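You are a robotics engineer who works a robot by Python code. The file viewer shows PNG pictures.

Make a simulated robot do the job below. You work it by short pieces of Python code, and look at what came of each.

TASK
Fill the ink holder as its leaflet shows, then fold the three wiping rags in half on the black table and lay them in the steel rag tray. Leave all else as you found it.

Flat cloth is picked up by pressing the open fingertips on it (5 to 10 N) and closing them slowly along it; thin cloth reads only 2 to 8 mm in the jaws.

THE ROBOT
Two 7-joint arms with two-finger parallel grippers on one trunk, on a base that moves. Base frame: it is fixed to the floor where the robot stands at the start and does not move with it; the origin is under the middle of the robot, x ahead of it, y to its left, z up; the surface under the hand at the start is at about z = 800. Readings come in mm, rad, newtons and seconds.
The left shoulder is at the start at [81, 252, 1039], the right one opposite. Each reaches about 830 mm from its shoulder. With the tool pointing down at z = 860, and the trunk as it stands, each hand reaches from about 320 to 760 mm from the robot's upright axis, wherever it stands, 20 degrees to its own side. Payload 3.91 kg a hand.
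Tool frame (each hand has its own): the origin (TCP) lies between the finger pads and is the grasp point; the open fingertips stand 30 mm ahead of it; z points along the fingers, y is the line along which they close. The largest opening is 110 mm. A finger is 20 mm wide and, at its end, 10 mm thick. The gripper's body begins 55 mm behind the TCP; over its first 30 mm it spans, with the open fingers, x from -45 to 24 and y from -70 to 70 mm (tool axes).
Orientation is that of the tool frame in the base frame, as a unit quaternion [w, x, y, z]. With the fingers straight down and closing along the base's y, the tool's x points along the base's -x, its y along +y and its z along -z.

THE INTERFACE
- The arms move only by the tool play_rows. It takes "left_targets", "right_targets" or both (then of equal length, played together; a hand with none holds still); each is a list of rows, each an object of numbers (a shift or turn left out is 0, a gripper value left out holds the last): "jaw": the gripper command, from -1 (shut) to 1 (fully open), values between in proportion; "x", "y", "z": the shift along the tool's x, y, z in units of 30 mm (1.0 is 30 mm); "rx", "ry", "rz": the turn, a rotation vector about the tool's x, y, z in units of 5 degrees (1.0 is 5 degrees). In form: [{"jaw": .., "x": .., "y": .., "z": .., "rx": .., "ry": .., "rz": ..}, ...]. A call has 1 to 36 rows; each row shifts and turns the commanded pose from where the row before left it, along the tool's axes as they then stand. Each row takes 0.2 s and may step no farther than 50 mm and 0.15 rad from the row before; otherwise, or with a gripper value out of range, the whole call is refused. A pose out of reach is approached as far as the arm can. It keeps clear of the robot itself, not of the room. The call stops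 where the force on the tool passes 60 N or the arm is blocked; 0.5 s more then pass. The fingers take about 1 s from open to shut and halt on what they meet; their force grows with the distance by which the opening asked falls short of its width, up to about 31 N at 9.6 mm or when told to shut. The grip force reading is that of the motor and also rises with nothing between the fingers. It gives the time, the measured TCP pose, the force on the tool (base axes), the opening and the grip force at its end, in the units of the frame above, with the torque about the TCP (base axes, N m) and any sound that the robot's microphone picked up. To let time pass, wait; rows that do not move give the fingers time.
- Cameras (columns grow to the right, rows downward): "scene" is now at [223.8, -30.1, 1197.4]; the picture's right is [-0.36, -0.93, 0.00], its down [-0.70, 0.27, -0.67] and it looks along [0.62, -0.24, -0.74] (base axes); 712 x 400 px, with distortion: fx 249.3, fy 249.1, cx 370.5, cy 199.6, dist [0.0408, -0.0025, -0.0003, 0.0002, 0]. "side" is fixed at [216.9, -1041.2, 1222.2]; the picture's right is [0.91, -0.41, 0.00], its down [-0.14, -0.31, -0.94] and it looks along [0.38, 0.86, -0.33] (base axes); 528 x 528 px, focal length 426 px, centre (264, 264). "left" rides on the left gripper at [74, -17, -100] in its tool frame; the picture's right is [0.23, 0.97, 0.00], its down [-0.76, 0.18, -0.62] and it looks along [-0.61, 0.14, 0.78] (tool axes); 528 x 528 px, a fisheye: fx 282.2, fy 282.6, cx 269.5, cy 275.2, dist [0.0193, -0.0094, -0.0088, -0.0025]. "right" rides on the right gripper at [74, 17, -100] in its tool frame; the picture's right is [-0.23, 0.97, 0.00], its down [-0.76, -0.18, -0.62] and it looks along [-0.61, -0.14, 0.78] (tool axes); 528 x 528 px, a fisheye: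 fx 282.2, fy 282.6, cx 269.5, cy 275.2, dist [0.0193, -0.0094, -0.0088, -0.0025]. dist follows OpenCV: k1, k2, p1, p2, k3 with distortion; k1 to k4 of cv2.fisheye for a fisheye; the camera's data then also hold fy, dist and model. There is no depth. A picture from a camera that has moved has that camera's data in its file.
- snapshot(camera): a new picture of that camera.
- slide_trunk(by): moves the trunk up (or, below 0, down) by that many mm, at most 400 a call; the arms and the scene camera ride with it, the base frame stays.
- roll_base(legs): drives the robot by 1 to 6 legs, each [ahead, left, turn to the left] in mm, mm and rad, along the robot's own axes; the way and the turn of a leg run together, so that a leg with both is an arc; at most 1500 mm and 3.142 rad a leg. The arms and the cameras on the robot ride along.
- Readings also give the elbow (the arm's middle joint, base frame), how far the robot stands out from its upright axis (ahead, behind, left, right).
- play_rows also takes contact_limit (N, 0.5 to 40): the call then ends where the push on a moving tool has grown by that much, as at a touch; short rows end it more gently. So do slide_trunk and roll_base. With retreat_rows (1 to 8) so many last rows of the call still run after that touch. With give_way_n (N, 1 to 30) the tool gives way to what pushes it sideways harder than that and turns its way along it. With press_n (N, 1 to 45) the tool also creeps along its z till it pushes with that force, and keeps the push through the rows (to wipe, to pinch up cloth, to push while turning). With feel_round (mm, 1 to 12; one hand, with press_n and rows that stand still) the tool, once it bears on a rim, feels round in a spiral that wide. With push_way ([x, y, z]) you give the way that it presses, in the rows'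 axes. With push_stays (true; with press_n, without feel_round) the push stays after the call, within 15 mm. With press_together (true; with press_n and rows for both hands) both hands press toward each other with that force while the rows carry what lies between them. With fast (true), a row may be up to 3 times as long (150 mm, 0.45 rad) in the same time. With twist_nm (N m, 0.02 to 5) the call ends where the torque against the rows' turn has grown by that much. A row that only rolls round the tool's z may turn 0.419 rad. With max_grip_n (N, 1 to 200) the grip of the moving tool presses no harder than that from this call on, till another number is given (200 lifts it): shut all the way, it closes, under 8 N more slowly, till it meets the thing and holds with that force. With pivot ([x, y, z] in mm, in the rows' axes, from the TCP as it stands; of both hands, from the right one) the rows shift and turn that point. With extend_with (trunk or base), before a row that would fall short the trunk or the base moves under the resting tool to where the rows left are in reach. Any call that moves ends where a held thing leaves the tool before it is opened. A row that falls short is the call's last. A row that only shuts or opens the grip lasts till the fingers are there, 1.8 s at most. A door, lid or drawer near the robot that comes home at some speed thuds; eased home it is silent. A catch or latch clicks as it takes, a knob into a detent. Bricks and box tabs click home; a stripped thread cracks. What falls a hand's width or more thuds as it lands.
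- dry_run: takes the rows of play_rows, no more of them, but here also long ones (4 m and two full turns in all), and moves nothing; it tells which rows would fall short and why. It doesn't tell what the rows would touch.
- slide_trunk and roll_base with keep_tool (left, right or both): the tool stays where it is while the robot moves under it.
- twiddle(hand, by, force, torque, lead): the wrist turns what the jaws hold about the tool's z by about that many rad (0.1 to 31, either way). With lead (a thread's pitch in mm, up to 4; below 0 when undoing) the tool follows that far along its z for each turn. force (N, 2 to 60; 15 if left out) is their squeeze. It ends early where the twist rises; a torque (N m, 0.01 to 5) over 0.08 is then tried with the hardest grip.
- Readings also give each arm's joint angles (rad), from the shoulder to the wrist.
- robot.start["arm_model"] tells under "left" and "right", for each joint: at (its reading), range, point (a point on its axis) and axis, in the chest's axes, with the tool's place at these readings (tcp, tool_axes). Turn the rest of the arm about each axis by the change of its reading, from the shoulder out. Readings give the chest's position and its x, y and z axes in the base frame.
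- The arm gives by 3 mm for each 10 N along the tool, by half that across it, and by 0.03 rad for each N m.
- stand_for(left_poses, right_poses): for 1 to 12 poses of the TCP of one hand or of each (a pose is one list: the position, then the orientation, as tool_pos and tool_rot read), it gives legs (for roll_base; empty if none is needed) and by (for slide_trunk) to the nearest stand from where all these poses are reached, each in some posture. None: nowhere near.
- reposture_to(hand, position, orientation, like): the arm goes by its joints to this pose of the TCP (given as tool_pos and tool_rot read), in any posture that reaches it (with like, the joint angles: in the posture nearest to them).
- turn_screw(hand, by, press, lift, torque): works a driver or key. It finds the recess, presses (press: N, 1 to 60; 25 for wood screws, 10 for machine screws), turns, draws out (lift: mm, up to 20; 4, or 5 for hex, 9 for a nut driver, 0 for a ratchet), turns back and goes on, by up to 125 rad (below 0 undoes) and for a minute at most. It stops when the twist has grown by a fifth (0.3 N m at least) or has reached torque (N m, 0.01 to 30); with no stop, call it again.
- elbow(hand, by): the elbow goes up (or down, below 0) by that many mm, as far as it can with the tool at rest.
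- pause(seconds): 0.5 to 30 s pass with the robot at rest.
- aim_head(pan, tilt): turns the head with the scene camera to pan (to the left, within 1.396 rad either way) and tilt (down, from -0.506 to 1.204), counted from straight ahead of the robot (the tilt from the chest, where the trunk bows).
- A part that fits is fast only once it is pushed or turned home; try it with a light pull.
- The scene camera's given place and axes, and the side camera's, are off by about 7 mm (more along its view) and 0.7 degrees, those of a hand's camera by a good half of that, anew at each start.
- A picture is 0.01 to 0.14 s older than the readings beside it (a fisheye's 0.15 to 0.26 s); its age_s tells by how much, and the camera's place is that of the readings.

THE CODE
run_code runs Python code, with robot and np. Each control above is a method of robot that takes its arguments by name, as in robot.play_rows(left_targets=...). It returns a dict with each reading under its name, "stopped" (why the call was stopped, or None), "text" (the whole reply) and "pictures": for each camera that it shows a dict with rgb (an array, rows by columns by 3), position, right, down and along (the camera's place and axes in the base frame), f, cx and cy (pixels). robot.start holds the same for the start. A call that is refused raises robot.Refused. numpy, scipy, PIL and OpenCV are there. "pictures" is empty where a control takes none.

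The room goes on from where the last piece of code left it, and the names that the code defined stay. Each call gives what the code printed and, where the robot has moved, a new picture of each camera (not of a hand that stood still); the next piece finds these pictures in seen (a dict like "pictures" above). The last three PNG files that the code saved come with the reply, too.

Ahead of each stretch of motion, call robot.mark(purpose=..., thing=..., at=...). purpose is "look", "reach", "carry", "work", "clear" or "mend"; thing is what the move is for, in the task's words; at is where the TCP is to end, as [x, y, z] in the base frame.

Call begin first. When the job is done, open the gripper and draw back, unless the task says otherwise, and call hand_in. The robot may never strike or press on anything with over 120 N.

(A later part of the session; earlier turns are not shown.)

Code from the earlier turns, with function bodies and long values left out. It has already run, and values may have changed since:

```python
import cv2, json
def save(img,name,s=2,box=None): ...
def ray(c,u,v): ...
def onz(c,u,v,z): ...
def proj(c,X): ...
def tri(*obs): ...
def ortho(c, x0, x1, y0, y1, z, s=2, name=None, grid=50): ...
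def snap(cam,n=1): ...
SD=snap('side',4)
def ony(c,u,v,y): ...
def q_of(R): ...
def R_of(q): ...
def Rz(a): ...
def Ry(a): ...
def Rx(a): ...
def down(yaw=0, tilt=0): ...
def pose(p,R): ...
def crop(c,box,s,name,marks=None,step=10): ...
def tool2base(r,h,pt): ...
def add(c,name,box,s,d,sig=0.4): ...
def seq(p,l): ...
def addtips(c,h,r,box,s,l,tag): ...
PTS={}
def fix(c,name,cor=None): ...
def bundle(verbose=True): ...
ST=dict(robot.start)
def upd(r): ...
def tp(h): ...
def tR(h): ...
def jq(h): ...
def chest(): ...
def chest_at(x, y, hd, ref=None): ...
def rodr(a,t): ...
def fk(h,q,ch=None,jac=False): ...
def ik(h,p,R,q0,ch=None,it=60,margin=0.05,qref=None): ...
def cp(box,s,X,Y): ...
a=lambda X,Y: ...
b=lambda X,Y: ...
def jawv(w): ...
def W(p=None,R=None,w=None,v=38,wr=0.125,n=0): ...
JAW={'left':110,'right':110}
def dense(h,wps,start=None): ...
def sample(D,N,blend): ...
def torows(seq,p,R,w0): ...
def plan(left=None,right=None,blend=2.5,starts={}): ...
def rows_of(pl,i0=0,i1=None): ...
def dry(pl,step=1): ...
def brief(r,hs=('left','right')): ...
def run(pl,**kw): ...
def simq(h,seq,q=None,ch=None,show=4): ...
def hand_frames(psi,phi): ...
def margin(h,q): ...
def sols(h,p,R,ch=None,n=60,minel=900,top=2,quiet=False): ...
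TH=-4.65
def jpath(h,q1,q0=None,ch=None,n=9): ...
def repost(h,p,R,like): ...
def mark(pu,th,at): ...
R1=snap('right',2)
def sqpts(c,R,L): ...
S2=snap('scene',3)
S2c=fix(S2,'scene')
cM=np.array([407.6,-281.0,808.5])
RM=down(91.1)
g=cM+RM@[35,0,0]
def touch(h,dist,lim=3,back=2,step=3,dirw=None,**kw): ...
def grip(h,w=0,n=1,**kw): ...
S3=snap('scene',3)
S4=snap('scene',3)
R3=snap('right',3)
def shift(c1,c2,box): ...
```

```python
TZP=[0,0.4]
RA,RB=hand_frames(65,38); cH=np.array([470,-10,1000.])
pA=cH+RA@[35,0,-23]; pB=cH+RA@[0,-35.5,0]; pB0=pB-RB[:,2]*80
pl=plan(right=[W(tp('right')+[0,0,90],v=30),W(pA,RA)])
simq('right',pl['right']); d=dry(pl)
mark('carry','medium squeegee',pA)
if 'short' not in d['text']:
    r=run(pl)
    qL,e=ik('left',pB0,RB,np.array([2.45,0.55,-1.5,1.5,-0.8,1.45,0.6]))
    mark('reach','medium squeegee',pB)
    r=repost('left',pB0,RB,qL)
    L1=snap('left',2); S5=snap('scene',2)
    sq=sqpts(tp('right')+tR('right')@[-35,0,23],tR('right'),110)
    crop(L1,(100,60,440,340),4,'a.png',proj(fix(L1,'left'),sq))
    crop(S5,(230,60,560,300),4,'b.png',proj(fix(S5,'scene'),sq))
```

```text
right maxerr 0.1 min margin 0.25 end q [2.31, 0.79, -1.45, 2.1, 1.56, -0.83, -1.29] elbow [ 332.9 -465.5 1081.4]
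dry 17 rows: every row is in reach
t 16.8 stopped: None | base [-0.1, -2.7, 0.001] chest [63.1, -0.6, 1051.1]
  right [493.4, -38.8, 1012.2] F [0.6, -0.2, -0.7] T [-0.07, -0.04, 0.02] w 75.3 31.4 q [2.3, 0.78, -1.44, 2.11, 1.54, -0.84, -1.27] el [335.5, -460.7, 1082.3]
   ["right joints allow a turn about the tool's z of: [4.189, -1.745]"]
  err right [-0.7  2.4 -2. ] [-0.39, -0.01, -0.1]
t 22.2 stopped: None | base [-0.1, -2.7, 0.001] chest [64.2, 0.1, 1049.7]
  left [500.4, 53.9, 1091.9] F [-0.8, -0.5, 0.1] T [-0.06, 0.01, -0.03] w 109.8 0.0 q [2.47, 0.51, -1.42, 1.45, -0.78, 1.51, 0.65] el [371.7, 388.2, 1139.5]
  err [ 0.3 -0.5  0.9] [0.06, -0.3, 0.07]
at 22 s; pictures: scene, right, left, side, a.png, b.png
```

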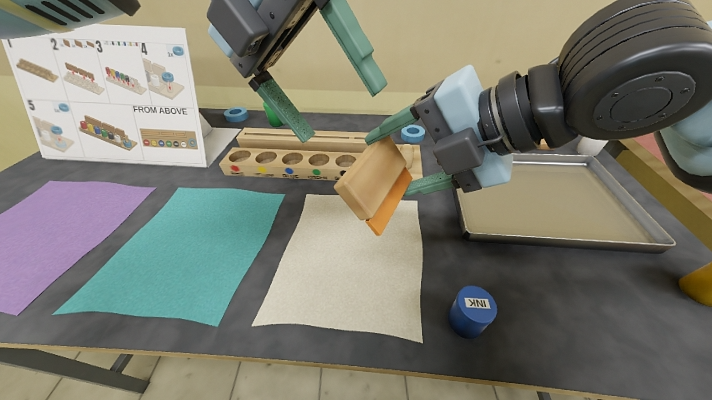

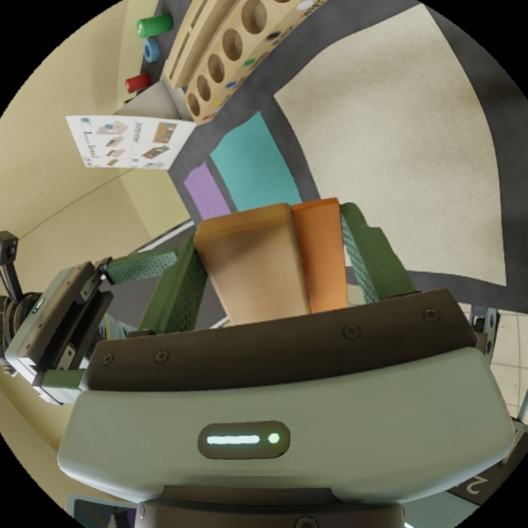

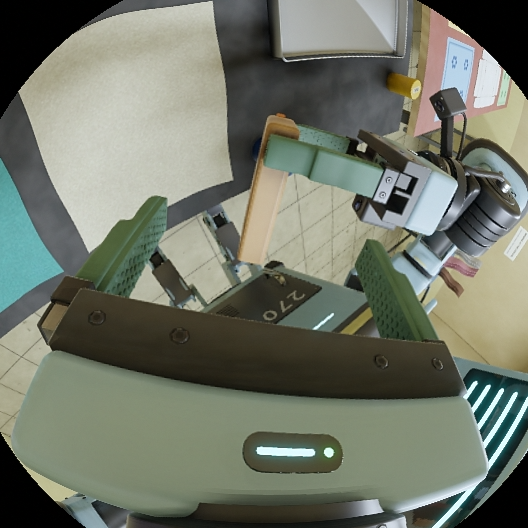

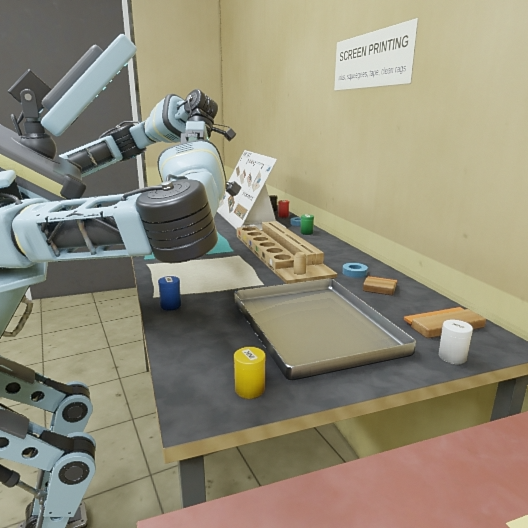

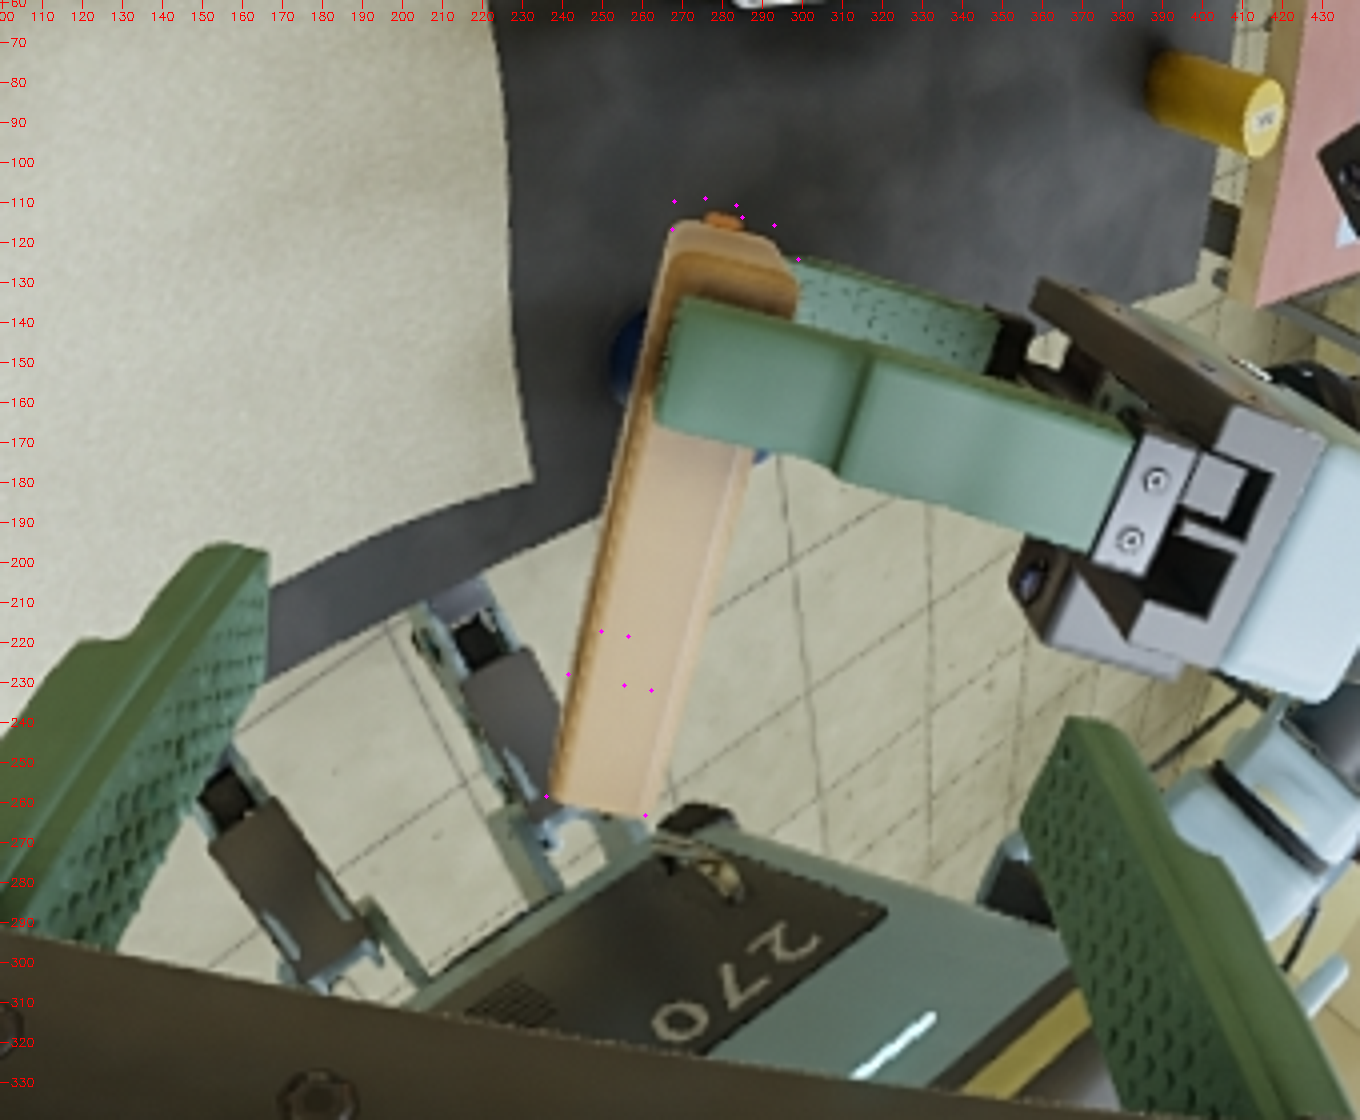

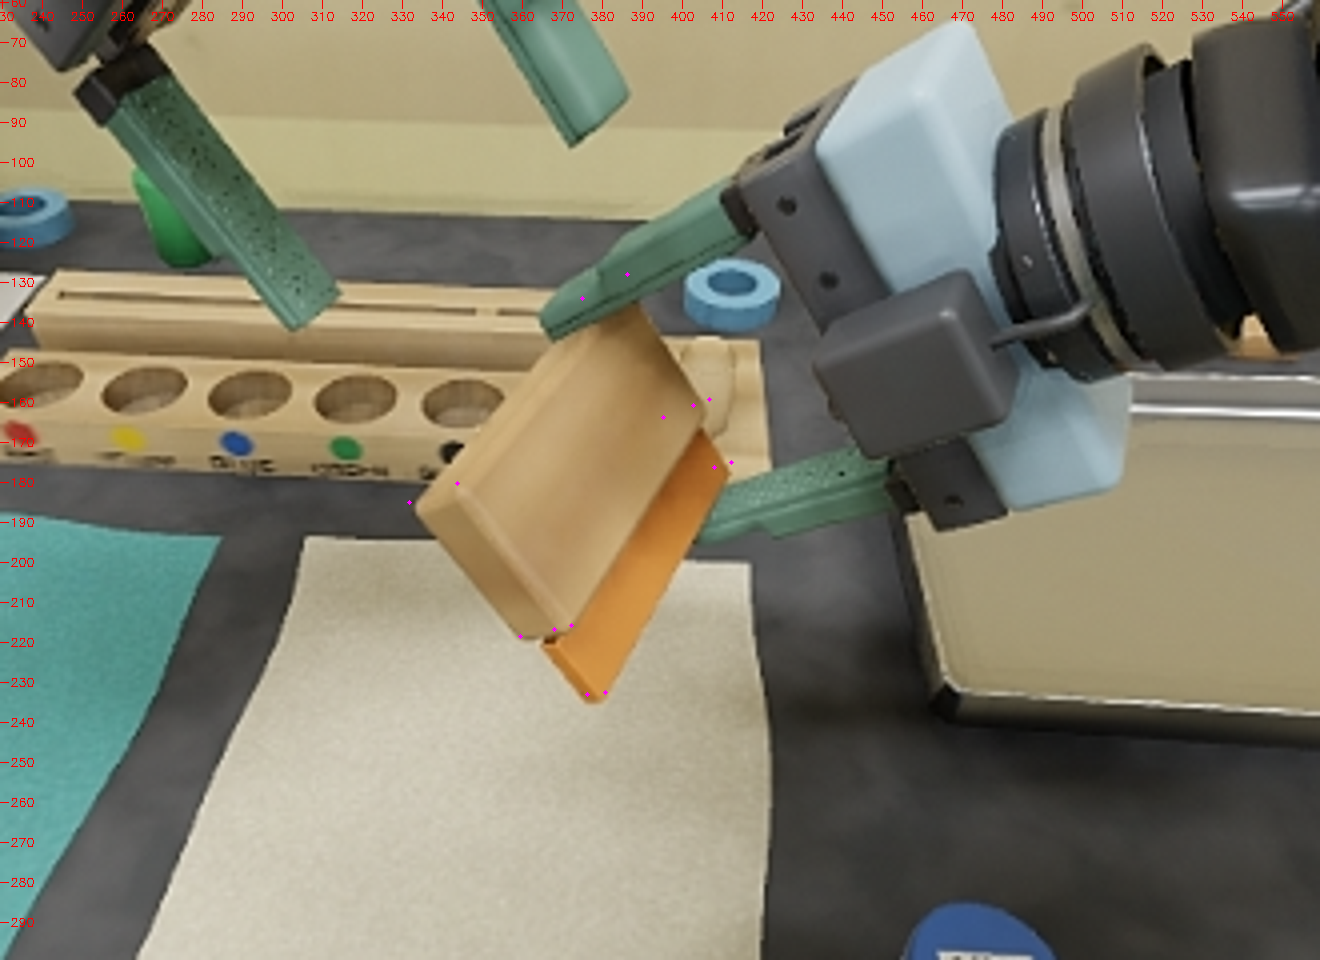

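```python
RA=tR('right'); cS=tp('right')+RA@[-36,0,23]
RB=np.stack([RA[:,0],np.cross(RA[:,1],RA[:,0]),RA[:,1]],1); pB=cS+RA@[0,-35.5,0]
pl=plan(left=[W(pB-RB[:,2]*38,RB,50,v=18),W(pB,RB,44,v=14)])
d=dry(pl)
if 'short' not in d['text']:
    r=run(pl); brief(r,['right'])
    L2=snap('left',2)
    crop(L2,(140,100,420,340),5,'a.png',proj(fix(L2,'left'),sqpts(tp('right')+tR('right')@[-36,0,23],tR('right'),110)))
    print('in left frame',tR('left').T@(tp('right')+tR('right')@[-36,0,23]-tp('left')))
```

```text
dry 8 rows: every row is in reach
t 24.0 stopped: None | base [-0.1, -2.7, 0.001] chest [64.2, -0.0, 1049.7]
  left [477.1, 11.4, 1024.7] F [1.4, 0.0, -0.2] T [0.0, 0.0, -0.01] w 44.0 0.1 q [2.37, 0.49, -1.46, 1.62, -0.87, 1.32, 0.71] el [380.6, 383.4, 1107.3]
   ["left joints allow a turn about the tool's z of: [3.84, -2.793]"]
  err left [-0.7 -0.9 -0.7] [0.17, 0.25, 0.1]
t 24.0 stopped: None | base [-0.1, -2.7, 0.001] chest [64.2, -0.0, 1049.7]
  right [493.8, -39.6, 1013.2] F [1.2, -0.3, -0.2] T [-0.06, 0.02, -0.01] w 75.3 30.8 q [2.32, 0.78, -1.46, 2.11, 1.55, -0.83, -1.27] el [334.4, -461.5, 1083.1]
   ["left joints allow a turn about the tool's z of: [3.84, -2.793]"]
in left frame [ 0.8  0.5 33.4]
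at 24 s; pictures: scene, left, side, a.png
```

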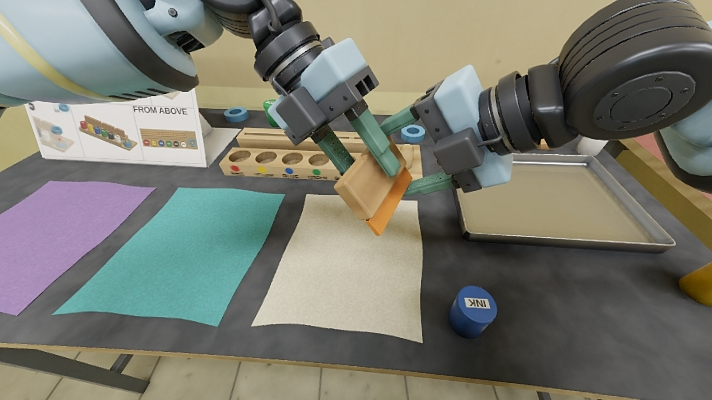

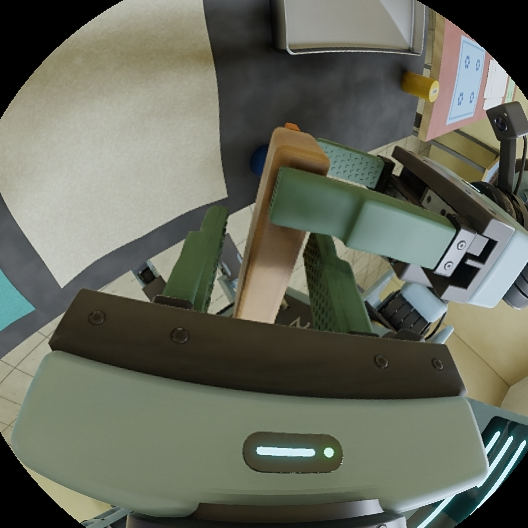

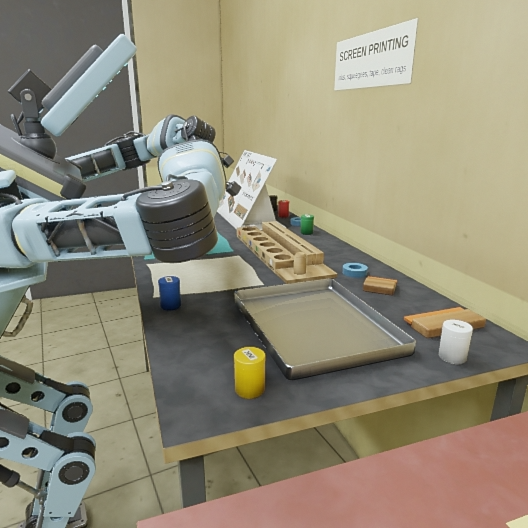

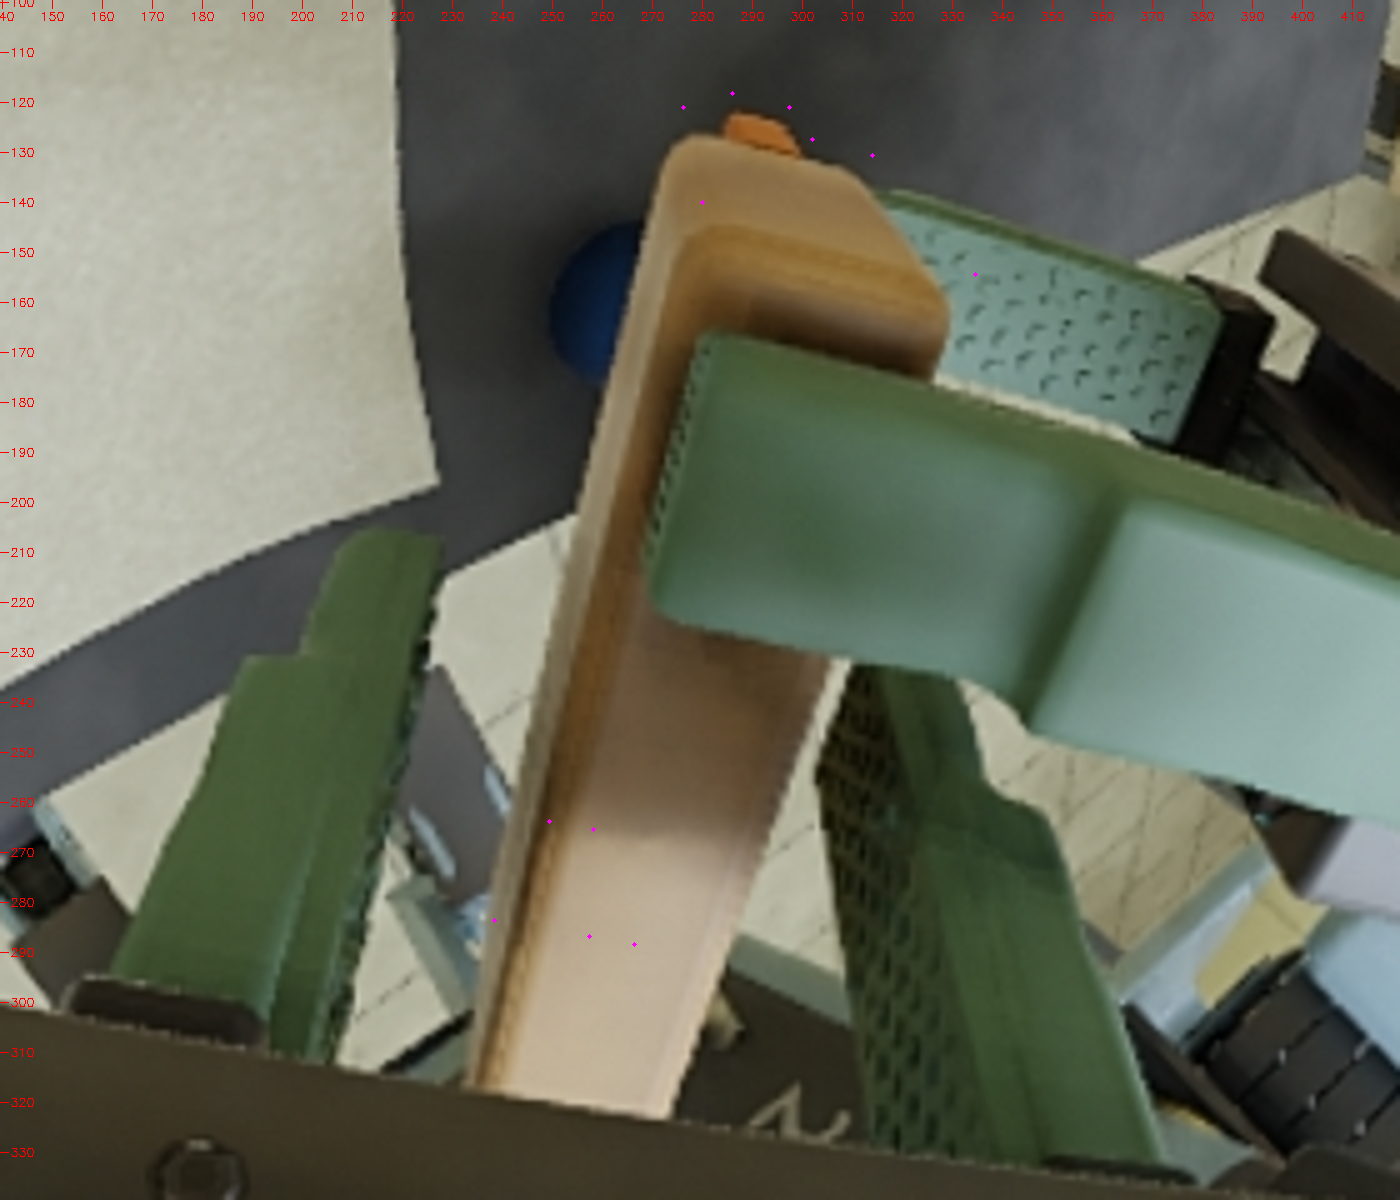

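```python
mark('carry','medium squeegee',tp('left'))
r=grip('left',0)
mark('clear','medium squeegee',tp('right')-tR('right')[:,2]*60)
r=grip('right',96); brief(r,['left'])
L3=snap('left',3); SD1=snap('side',2)
crop(SD1,(0,150,200,480),4,'a.png')
crop(L3,(140,100,420,340),4,'b.png',proj(fix(L3,'left'),sqpts(tp('right')+tR('right')@[-37,0,23],tR('right'),110)))
SDc=fix(SD,'side')
for u,v in[(25,300),(20,320),(5,335),(28,270),(92,410)]: print((u,v),ony(SDc,u,v,-100),ony(SDc,u,v,0))
print(tri((fix(L1,'left'),100+715/4,60+872/4),(SDc,28,306)))
```

```text
t 24.8 stopped: None | base [-0.1, -2.7, 0.001] chest [64.2, -0.0, 1049.7]
  left [476.9, 11.0, 1025.0] F [-0.9, -3.0, 1.1] T [-0.06, -0.04, -0.08] w 21.4 31.3 q [2.37, 0.49, -1.46, 1.62, -0.87, 1.32, 0.71] el [380.6, 383.4, 1107.3]
   ["left joints allow a turn about the tool's z of: [3.84, -2.793]"]
t 25.6 stopped: None | base [-0.1, -2.7, 0.001] chest [64.2, -0.0, 1049.7]
  right [494.5, -39.6, 1013.9] F [-0.5, 0.1, -0.7] T [0.0, -0.01, 0.0] w 96.0 0.0 q [2.31, 0.78, -1.46, 2.11, 1.55, -0.82, -1.27] el [334.5, -466.0, 1081.8]
   ["right joints allow a turn about the tool's z of: [4.189, -1.745]"]
t 25.6 stopped: None | base [-0.1, -2.7, 0.001] chest [64.2, -0.0, 1049.7]
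  left [477.2, 11.6, 1024.3] F [-0.2, -0.9, 0.0] T [0.02, 0.0, -0.05] w 21.4 31.0 q [2.37, 0.49, -1.46, 1.62, -0.87, 1.32, 0.71] el [380.6, 383.4, 1107.3]
   ["right joints allow a turn about the tool's z of: [4.189, -1.745]"]
(25, 300) [  80.5 -100.   850. ] [ 66.7   0.  810.6]
(20, 320) [  64.1 -100.   806.5] [ 48.5   0.  762.6]
(5, 335) [  31.4 -100.   777.8] [ 12.3   0.  730.9]
(28, 270) [  96.6 -100.   914.8] [ 84.5   0.  882.3]
(92, 410) [ 174.1 -100.   541.2] [170.1   0.  469.3]
(array([  82.9, -101.8,  838.1]), [2.1, 2.1])
at 26 s; pictures: scene, right, left, side, a.png, b.png
```

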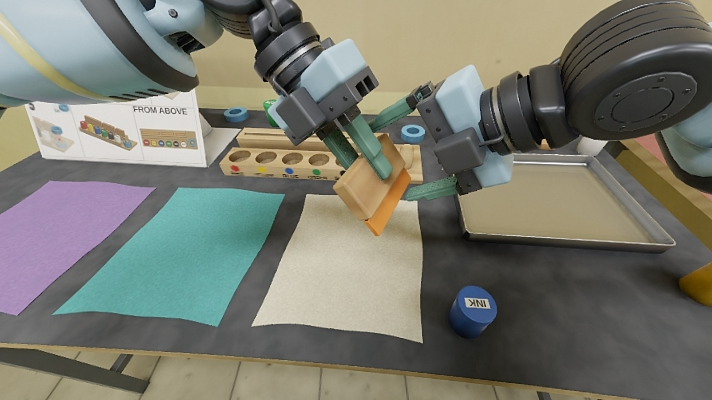

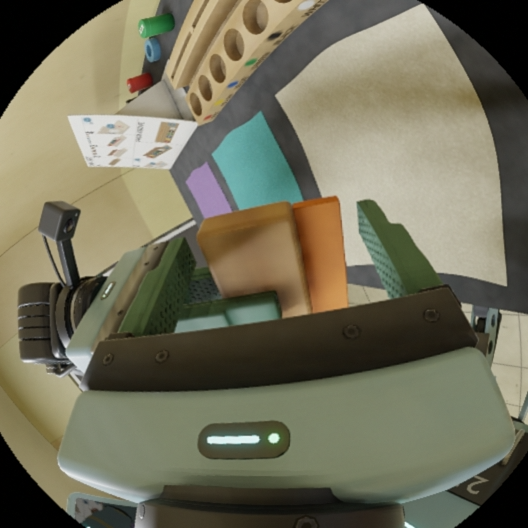

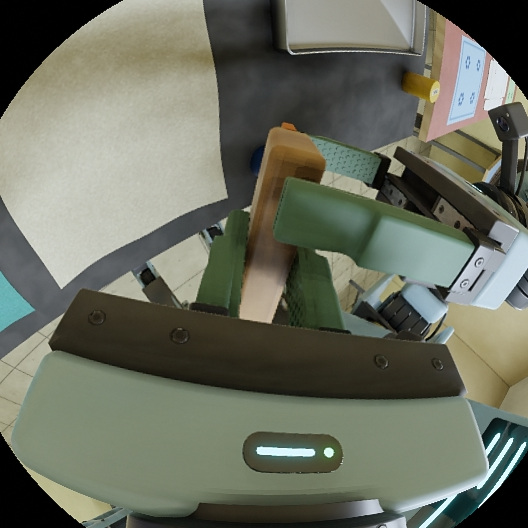

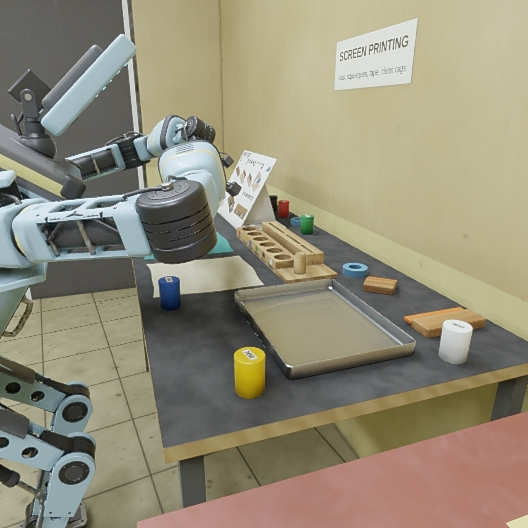

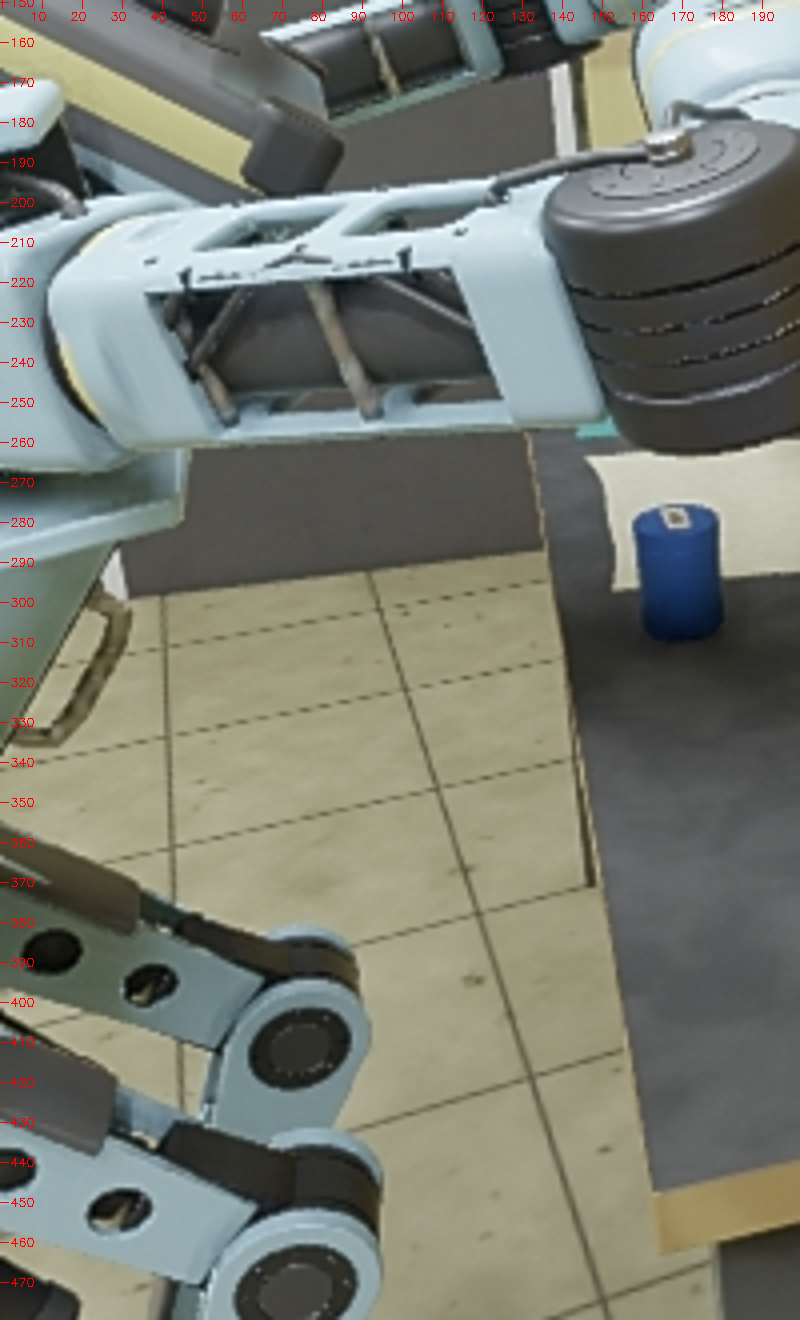

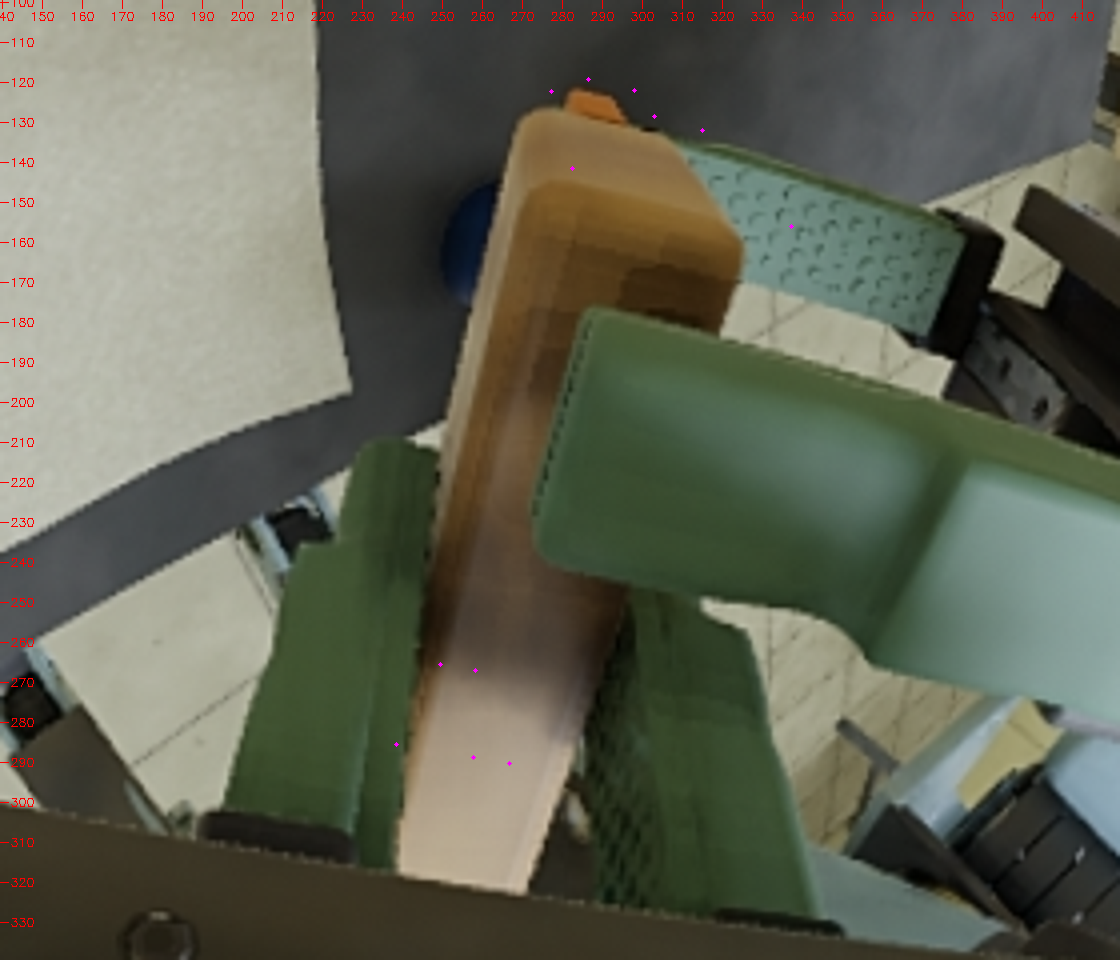

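```python
bundle()
def base(): x,y,a=ST['robot x, y, heading']; return x,y,np.degrees(a)
def rel(stand,p,R):
    # pose now, that becomes (p,R) once the base is at stand
    x,y,a=base(); M=Rz(a-stand[2]); return M@(np.array(p,float)-[stand[0],stand[1],0])+[x,y,0],M@R
def leg_to(stand):
    x,y,a=base(); da=np.radians(stand[2]-a); d=Rz(-a)@np.array([stand[0]-x,stand[1]-y,0])
    if abs(da)>1e-4: d=Rz(-np.degrees(da/2))@d*(da/2)/np.sin(da/2)
    return [float(d[0]),float(d[1]),float(da)]
stand1=(190,-125,TH)
sM=(PTS['s2']+PTS['s3'])/2; print(sM)
cL=np.array([887.5,-452.2,811.]); RL=down(-4.5); RLt=down(-4.5,20)
gL=cL+RL@[42,0,0]; gL[2]=806; pL=gL-RLt[:,2]*30   # fingertip middle -> TCP
pl_,Rl_=rel(stand1,[sM[0],sM[1],945],down(90+TH))
pr_,Rr_=rel(stand1,pL+[-25,0,105],RLt)
back=tp('right')-tR('right')[:,2]*65
pl=plan(right=[W(back,v=22),W(pr_,Rr_)],left=[W(n=4),W(pl_,Rl_,n=14)])
simq('right',pl['right']);simq('left',pl['left']);d=dry(pl)
print(pl_,pr_,leg_to(stand1))
if 'short' not in d['text']:
    mark('carry','medium squeegee',pl_)
    r=run(pl)
```

```text
scene [-0.15, -1.45, 7.51, 0.41, -0.58, 0.28]
side [-0.79, 2.78, -6.35, 0.02, -0.34, -0.39]
left [-0.01, 1.08, -2.25, 0.04, 0.03, 0.15]
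right [0.82, -2.73, -6.03, -0.63, -0.25, -0.18]
table dz [np.float64(-0.7419437422905183)]
rms 0.36559128929956775
[('right', 'righttipa3', [1.4, -2.0])]
[821.6 120.  843.8]
right maxerr 0.3 min margin 0.32 end q [2.3, 0.77, -1.55, 1.52, 1.43, -1.44, 0.76] elbow [ 338.1 -461.8 1077.2]
left maxerr 0.2 min margin 0.24 end q [2.34, 0.72, -1.58, 1.34, -1.46, 1.71, -0.94] elbow [ 346.6  448.5 1087.8]
dry 27 rows: every row is in reach
[609.3 293.3 945. ] [ 644.7 -273.8  939.2] [194.90248871702224, -114.61705937349873, -0.08215781021773633]
t 31.5 stopped: None | base [-0.1, -2.7, 0.001] chest [64.1, -0.0, 1050.2]
  left [610.4, 292.7, 943.2] F [-0.1, -0.1, -0.4] T [0.01, 0.02, 0.0] w 21.4 31.0 q [2.34, 0.72, -1.59, 1.34, -1.45, 1.7, -0.94] el [347.5, 451.4, 1089.1]
  right [645.3, -275.0, 938.5] F [0.2, -1.0, 0.1] T [-0.01, 0.0, 0.01] w 96.0 0.1 q [2.28, 0.77, -1.52, 1.52, 1.41, -1.45, 0.75] el [336.5, -462.9, 1069.5]
   ["left joints allow a turn about the tool's z of: [1.92, -4.014]", "right joints allow a turn about the tool's z of: [2.269, -3.665]"]
  err left [ 1.1 -0.6 -1.8] [-0.41, 0.24, 0.27]
  err right [ 0.6 -1.2 -0.7] [-0.1, -0.17, 0.36]
at 31 s; pictures: scene, right, left, side
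```

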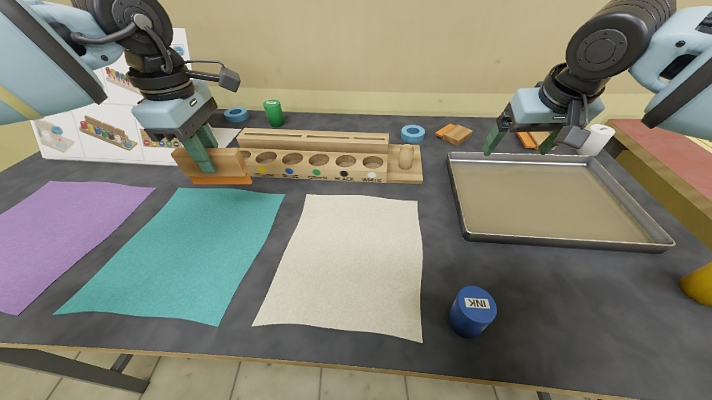

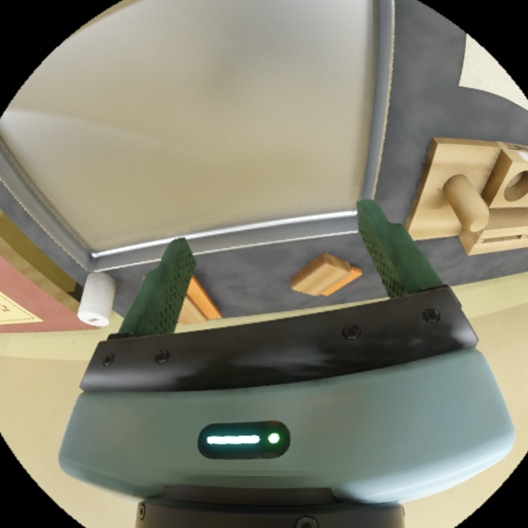

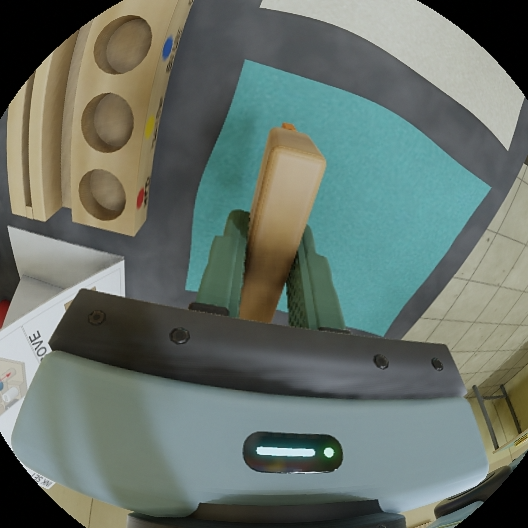

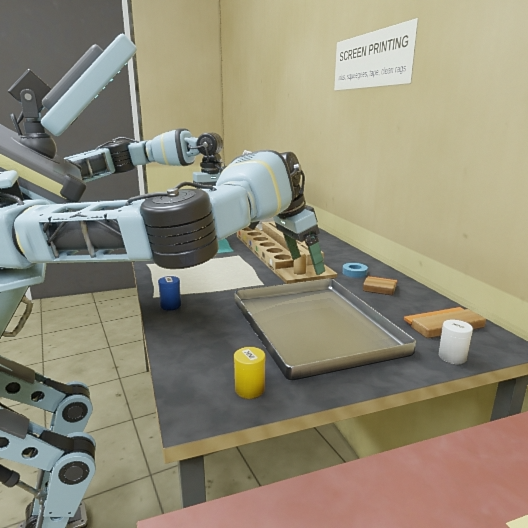

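```python
L4=snap('left',2); R4=snap('right',2); S6=snap('scene',2); ST4=dict(ST)
mark('carry','medium squeegee',[sM[0],sM[1],945])
def drive(*legs,**kw):
    r=upd(robot.roll_base(legs=[[float(v) for v in l] for l in legs],**kw)); brief(r); print('stands out',r['stands out']); return r
r=drive(leg_to(stand1))
L5=snap('left',3); S7=snap('scene',3); R5=snap('right',2); ST5=dict(ST)
allp=np.array(list(PTS.values()))
crop(L5,(100,0,440,340),4,'a.png',proj(fix(L5,'left'),allp))
crop(S7,(20,30,400,250),4,'b.png',proj(fix(S7,'scene'),allp))
crop(L4,(0,0,260,300),4,'c.png',proj(fix(L4,'left'),allp))
```

```text
t 33.7 stopped: None | base [189.5, -121.9, -0.086] chest [251.4, -128.7, 1051.4]
  left [818.7, 117.9, 942.4] F [-0.4, 1.2, 0.8] T [-0.02, 0.01, -0.02] w 21.4 31.2 q [2.34, 0.72, -1.59, 1.34, -1.45, 1.7, -0.95] el [569.3, 293.8, 1087.7]
  right [807.4, -450.7, 938.0] F [0.2, 0.8, 0.8] T [0.0, 0.0, 0.03] w 96.0 0.1 q [2.28, 0.77, -1.52, 1.52, 1.41, -1.45, 0.75] el [486.8, -610.2, 1071.3]
stands out [667.0, 316.0, 516.0, 530.0]
at 34 s; pictures: scene, right, left, side, a.png, b.png, c.png
```

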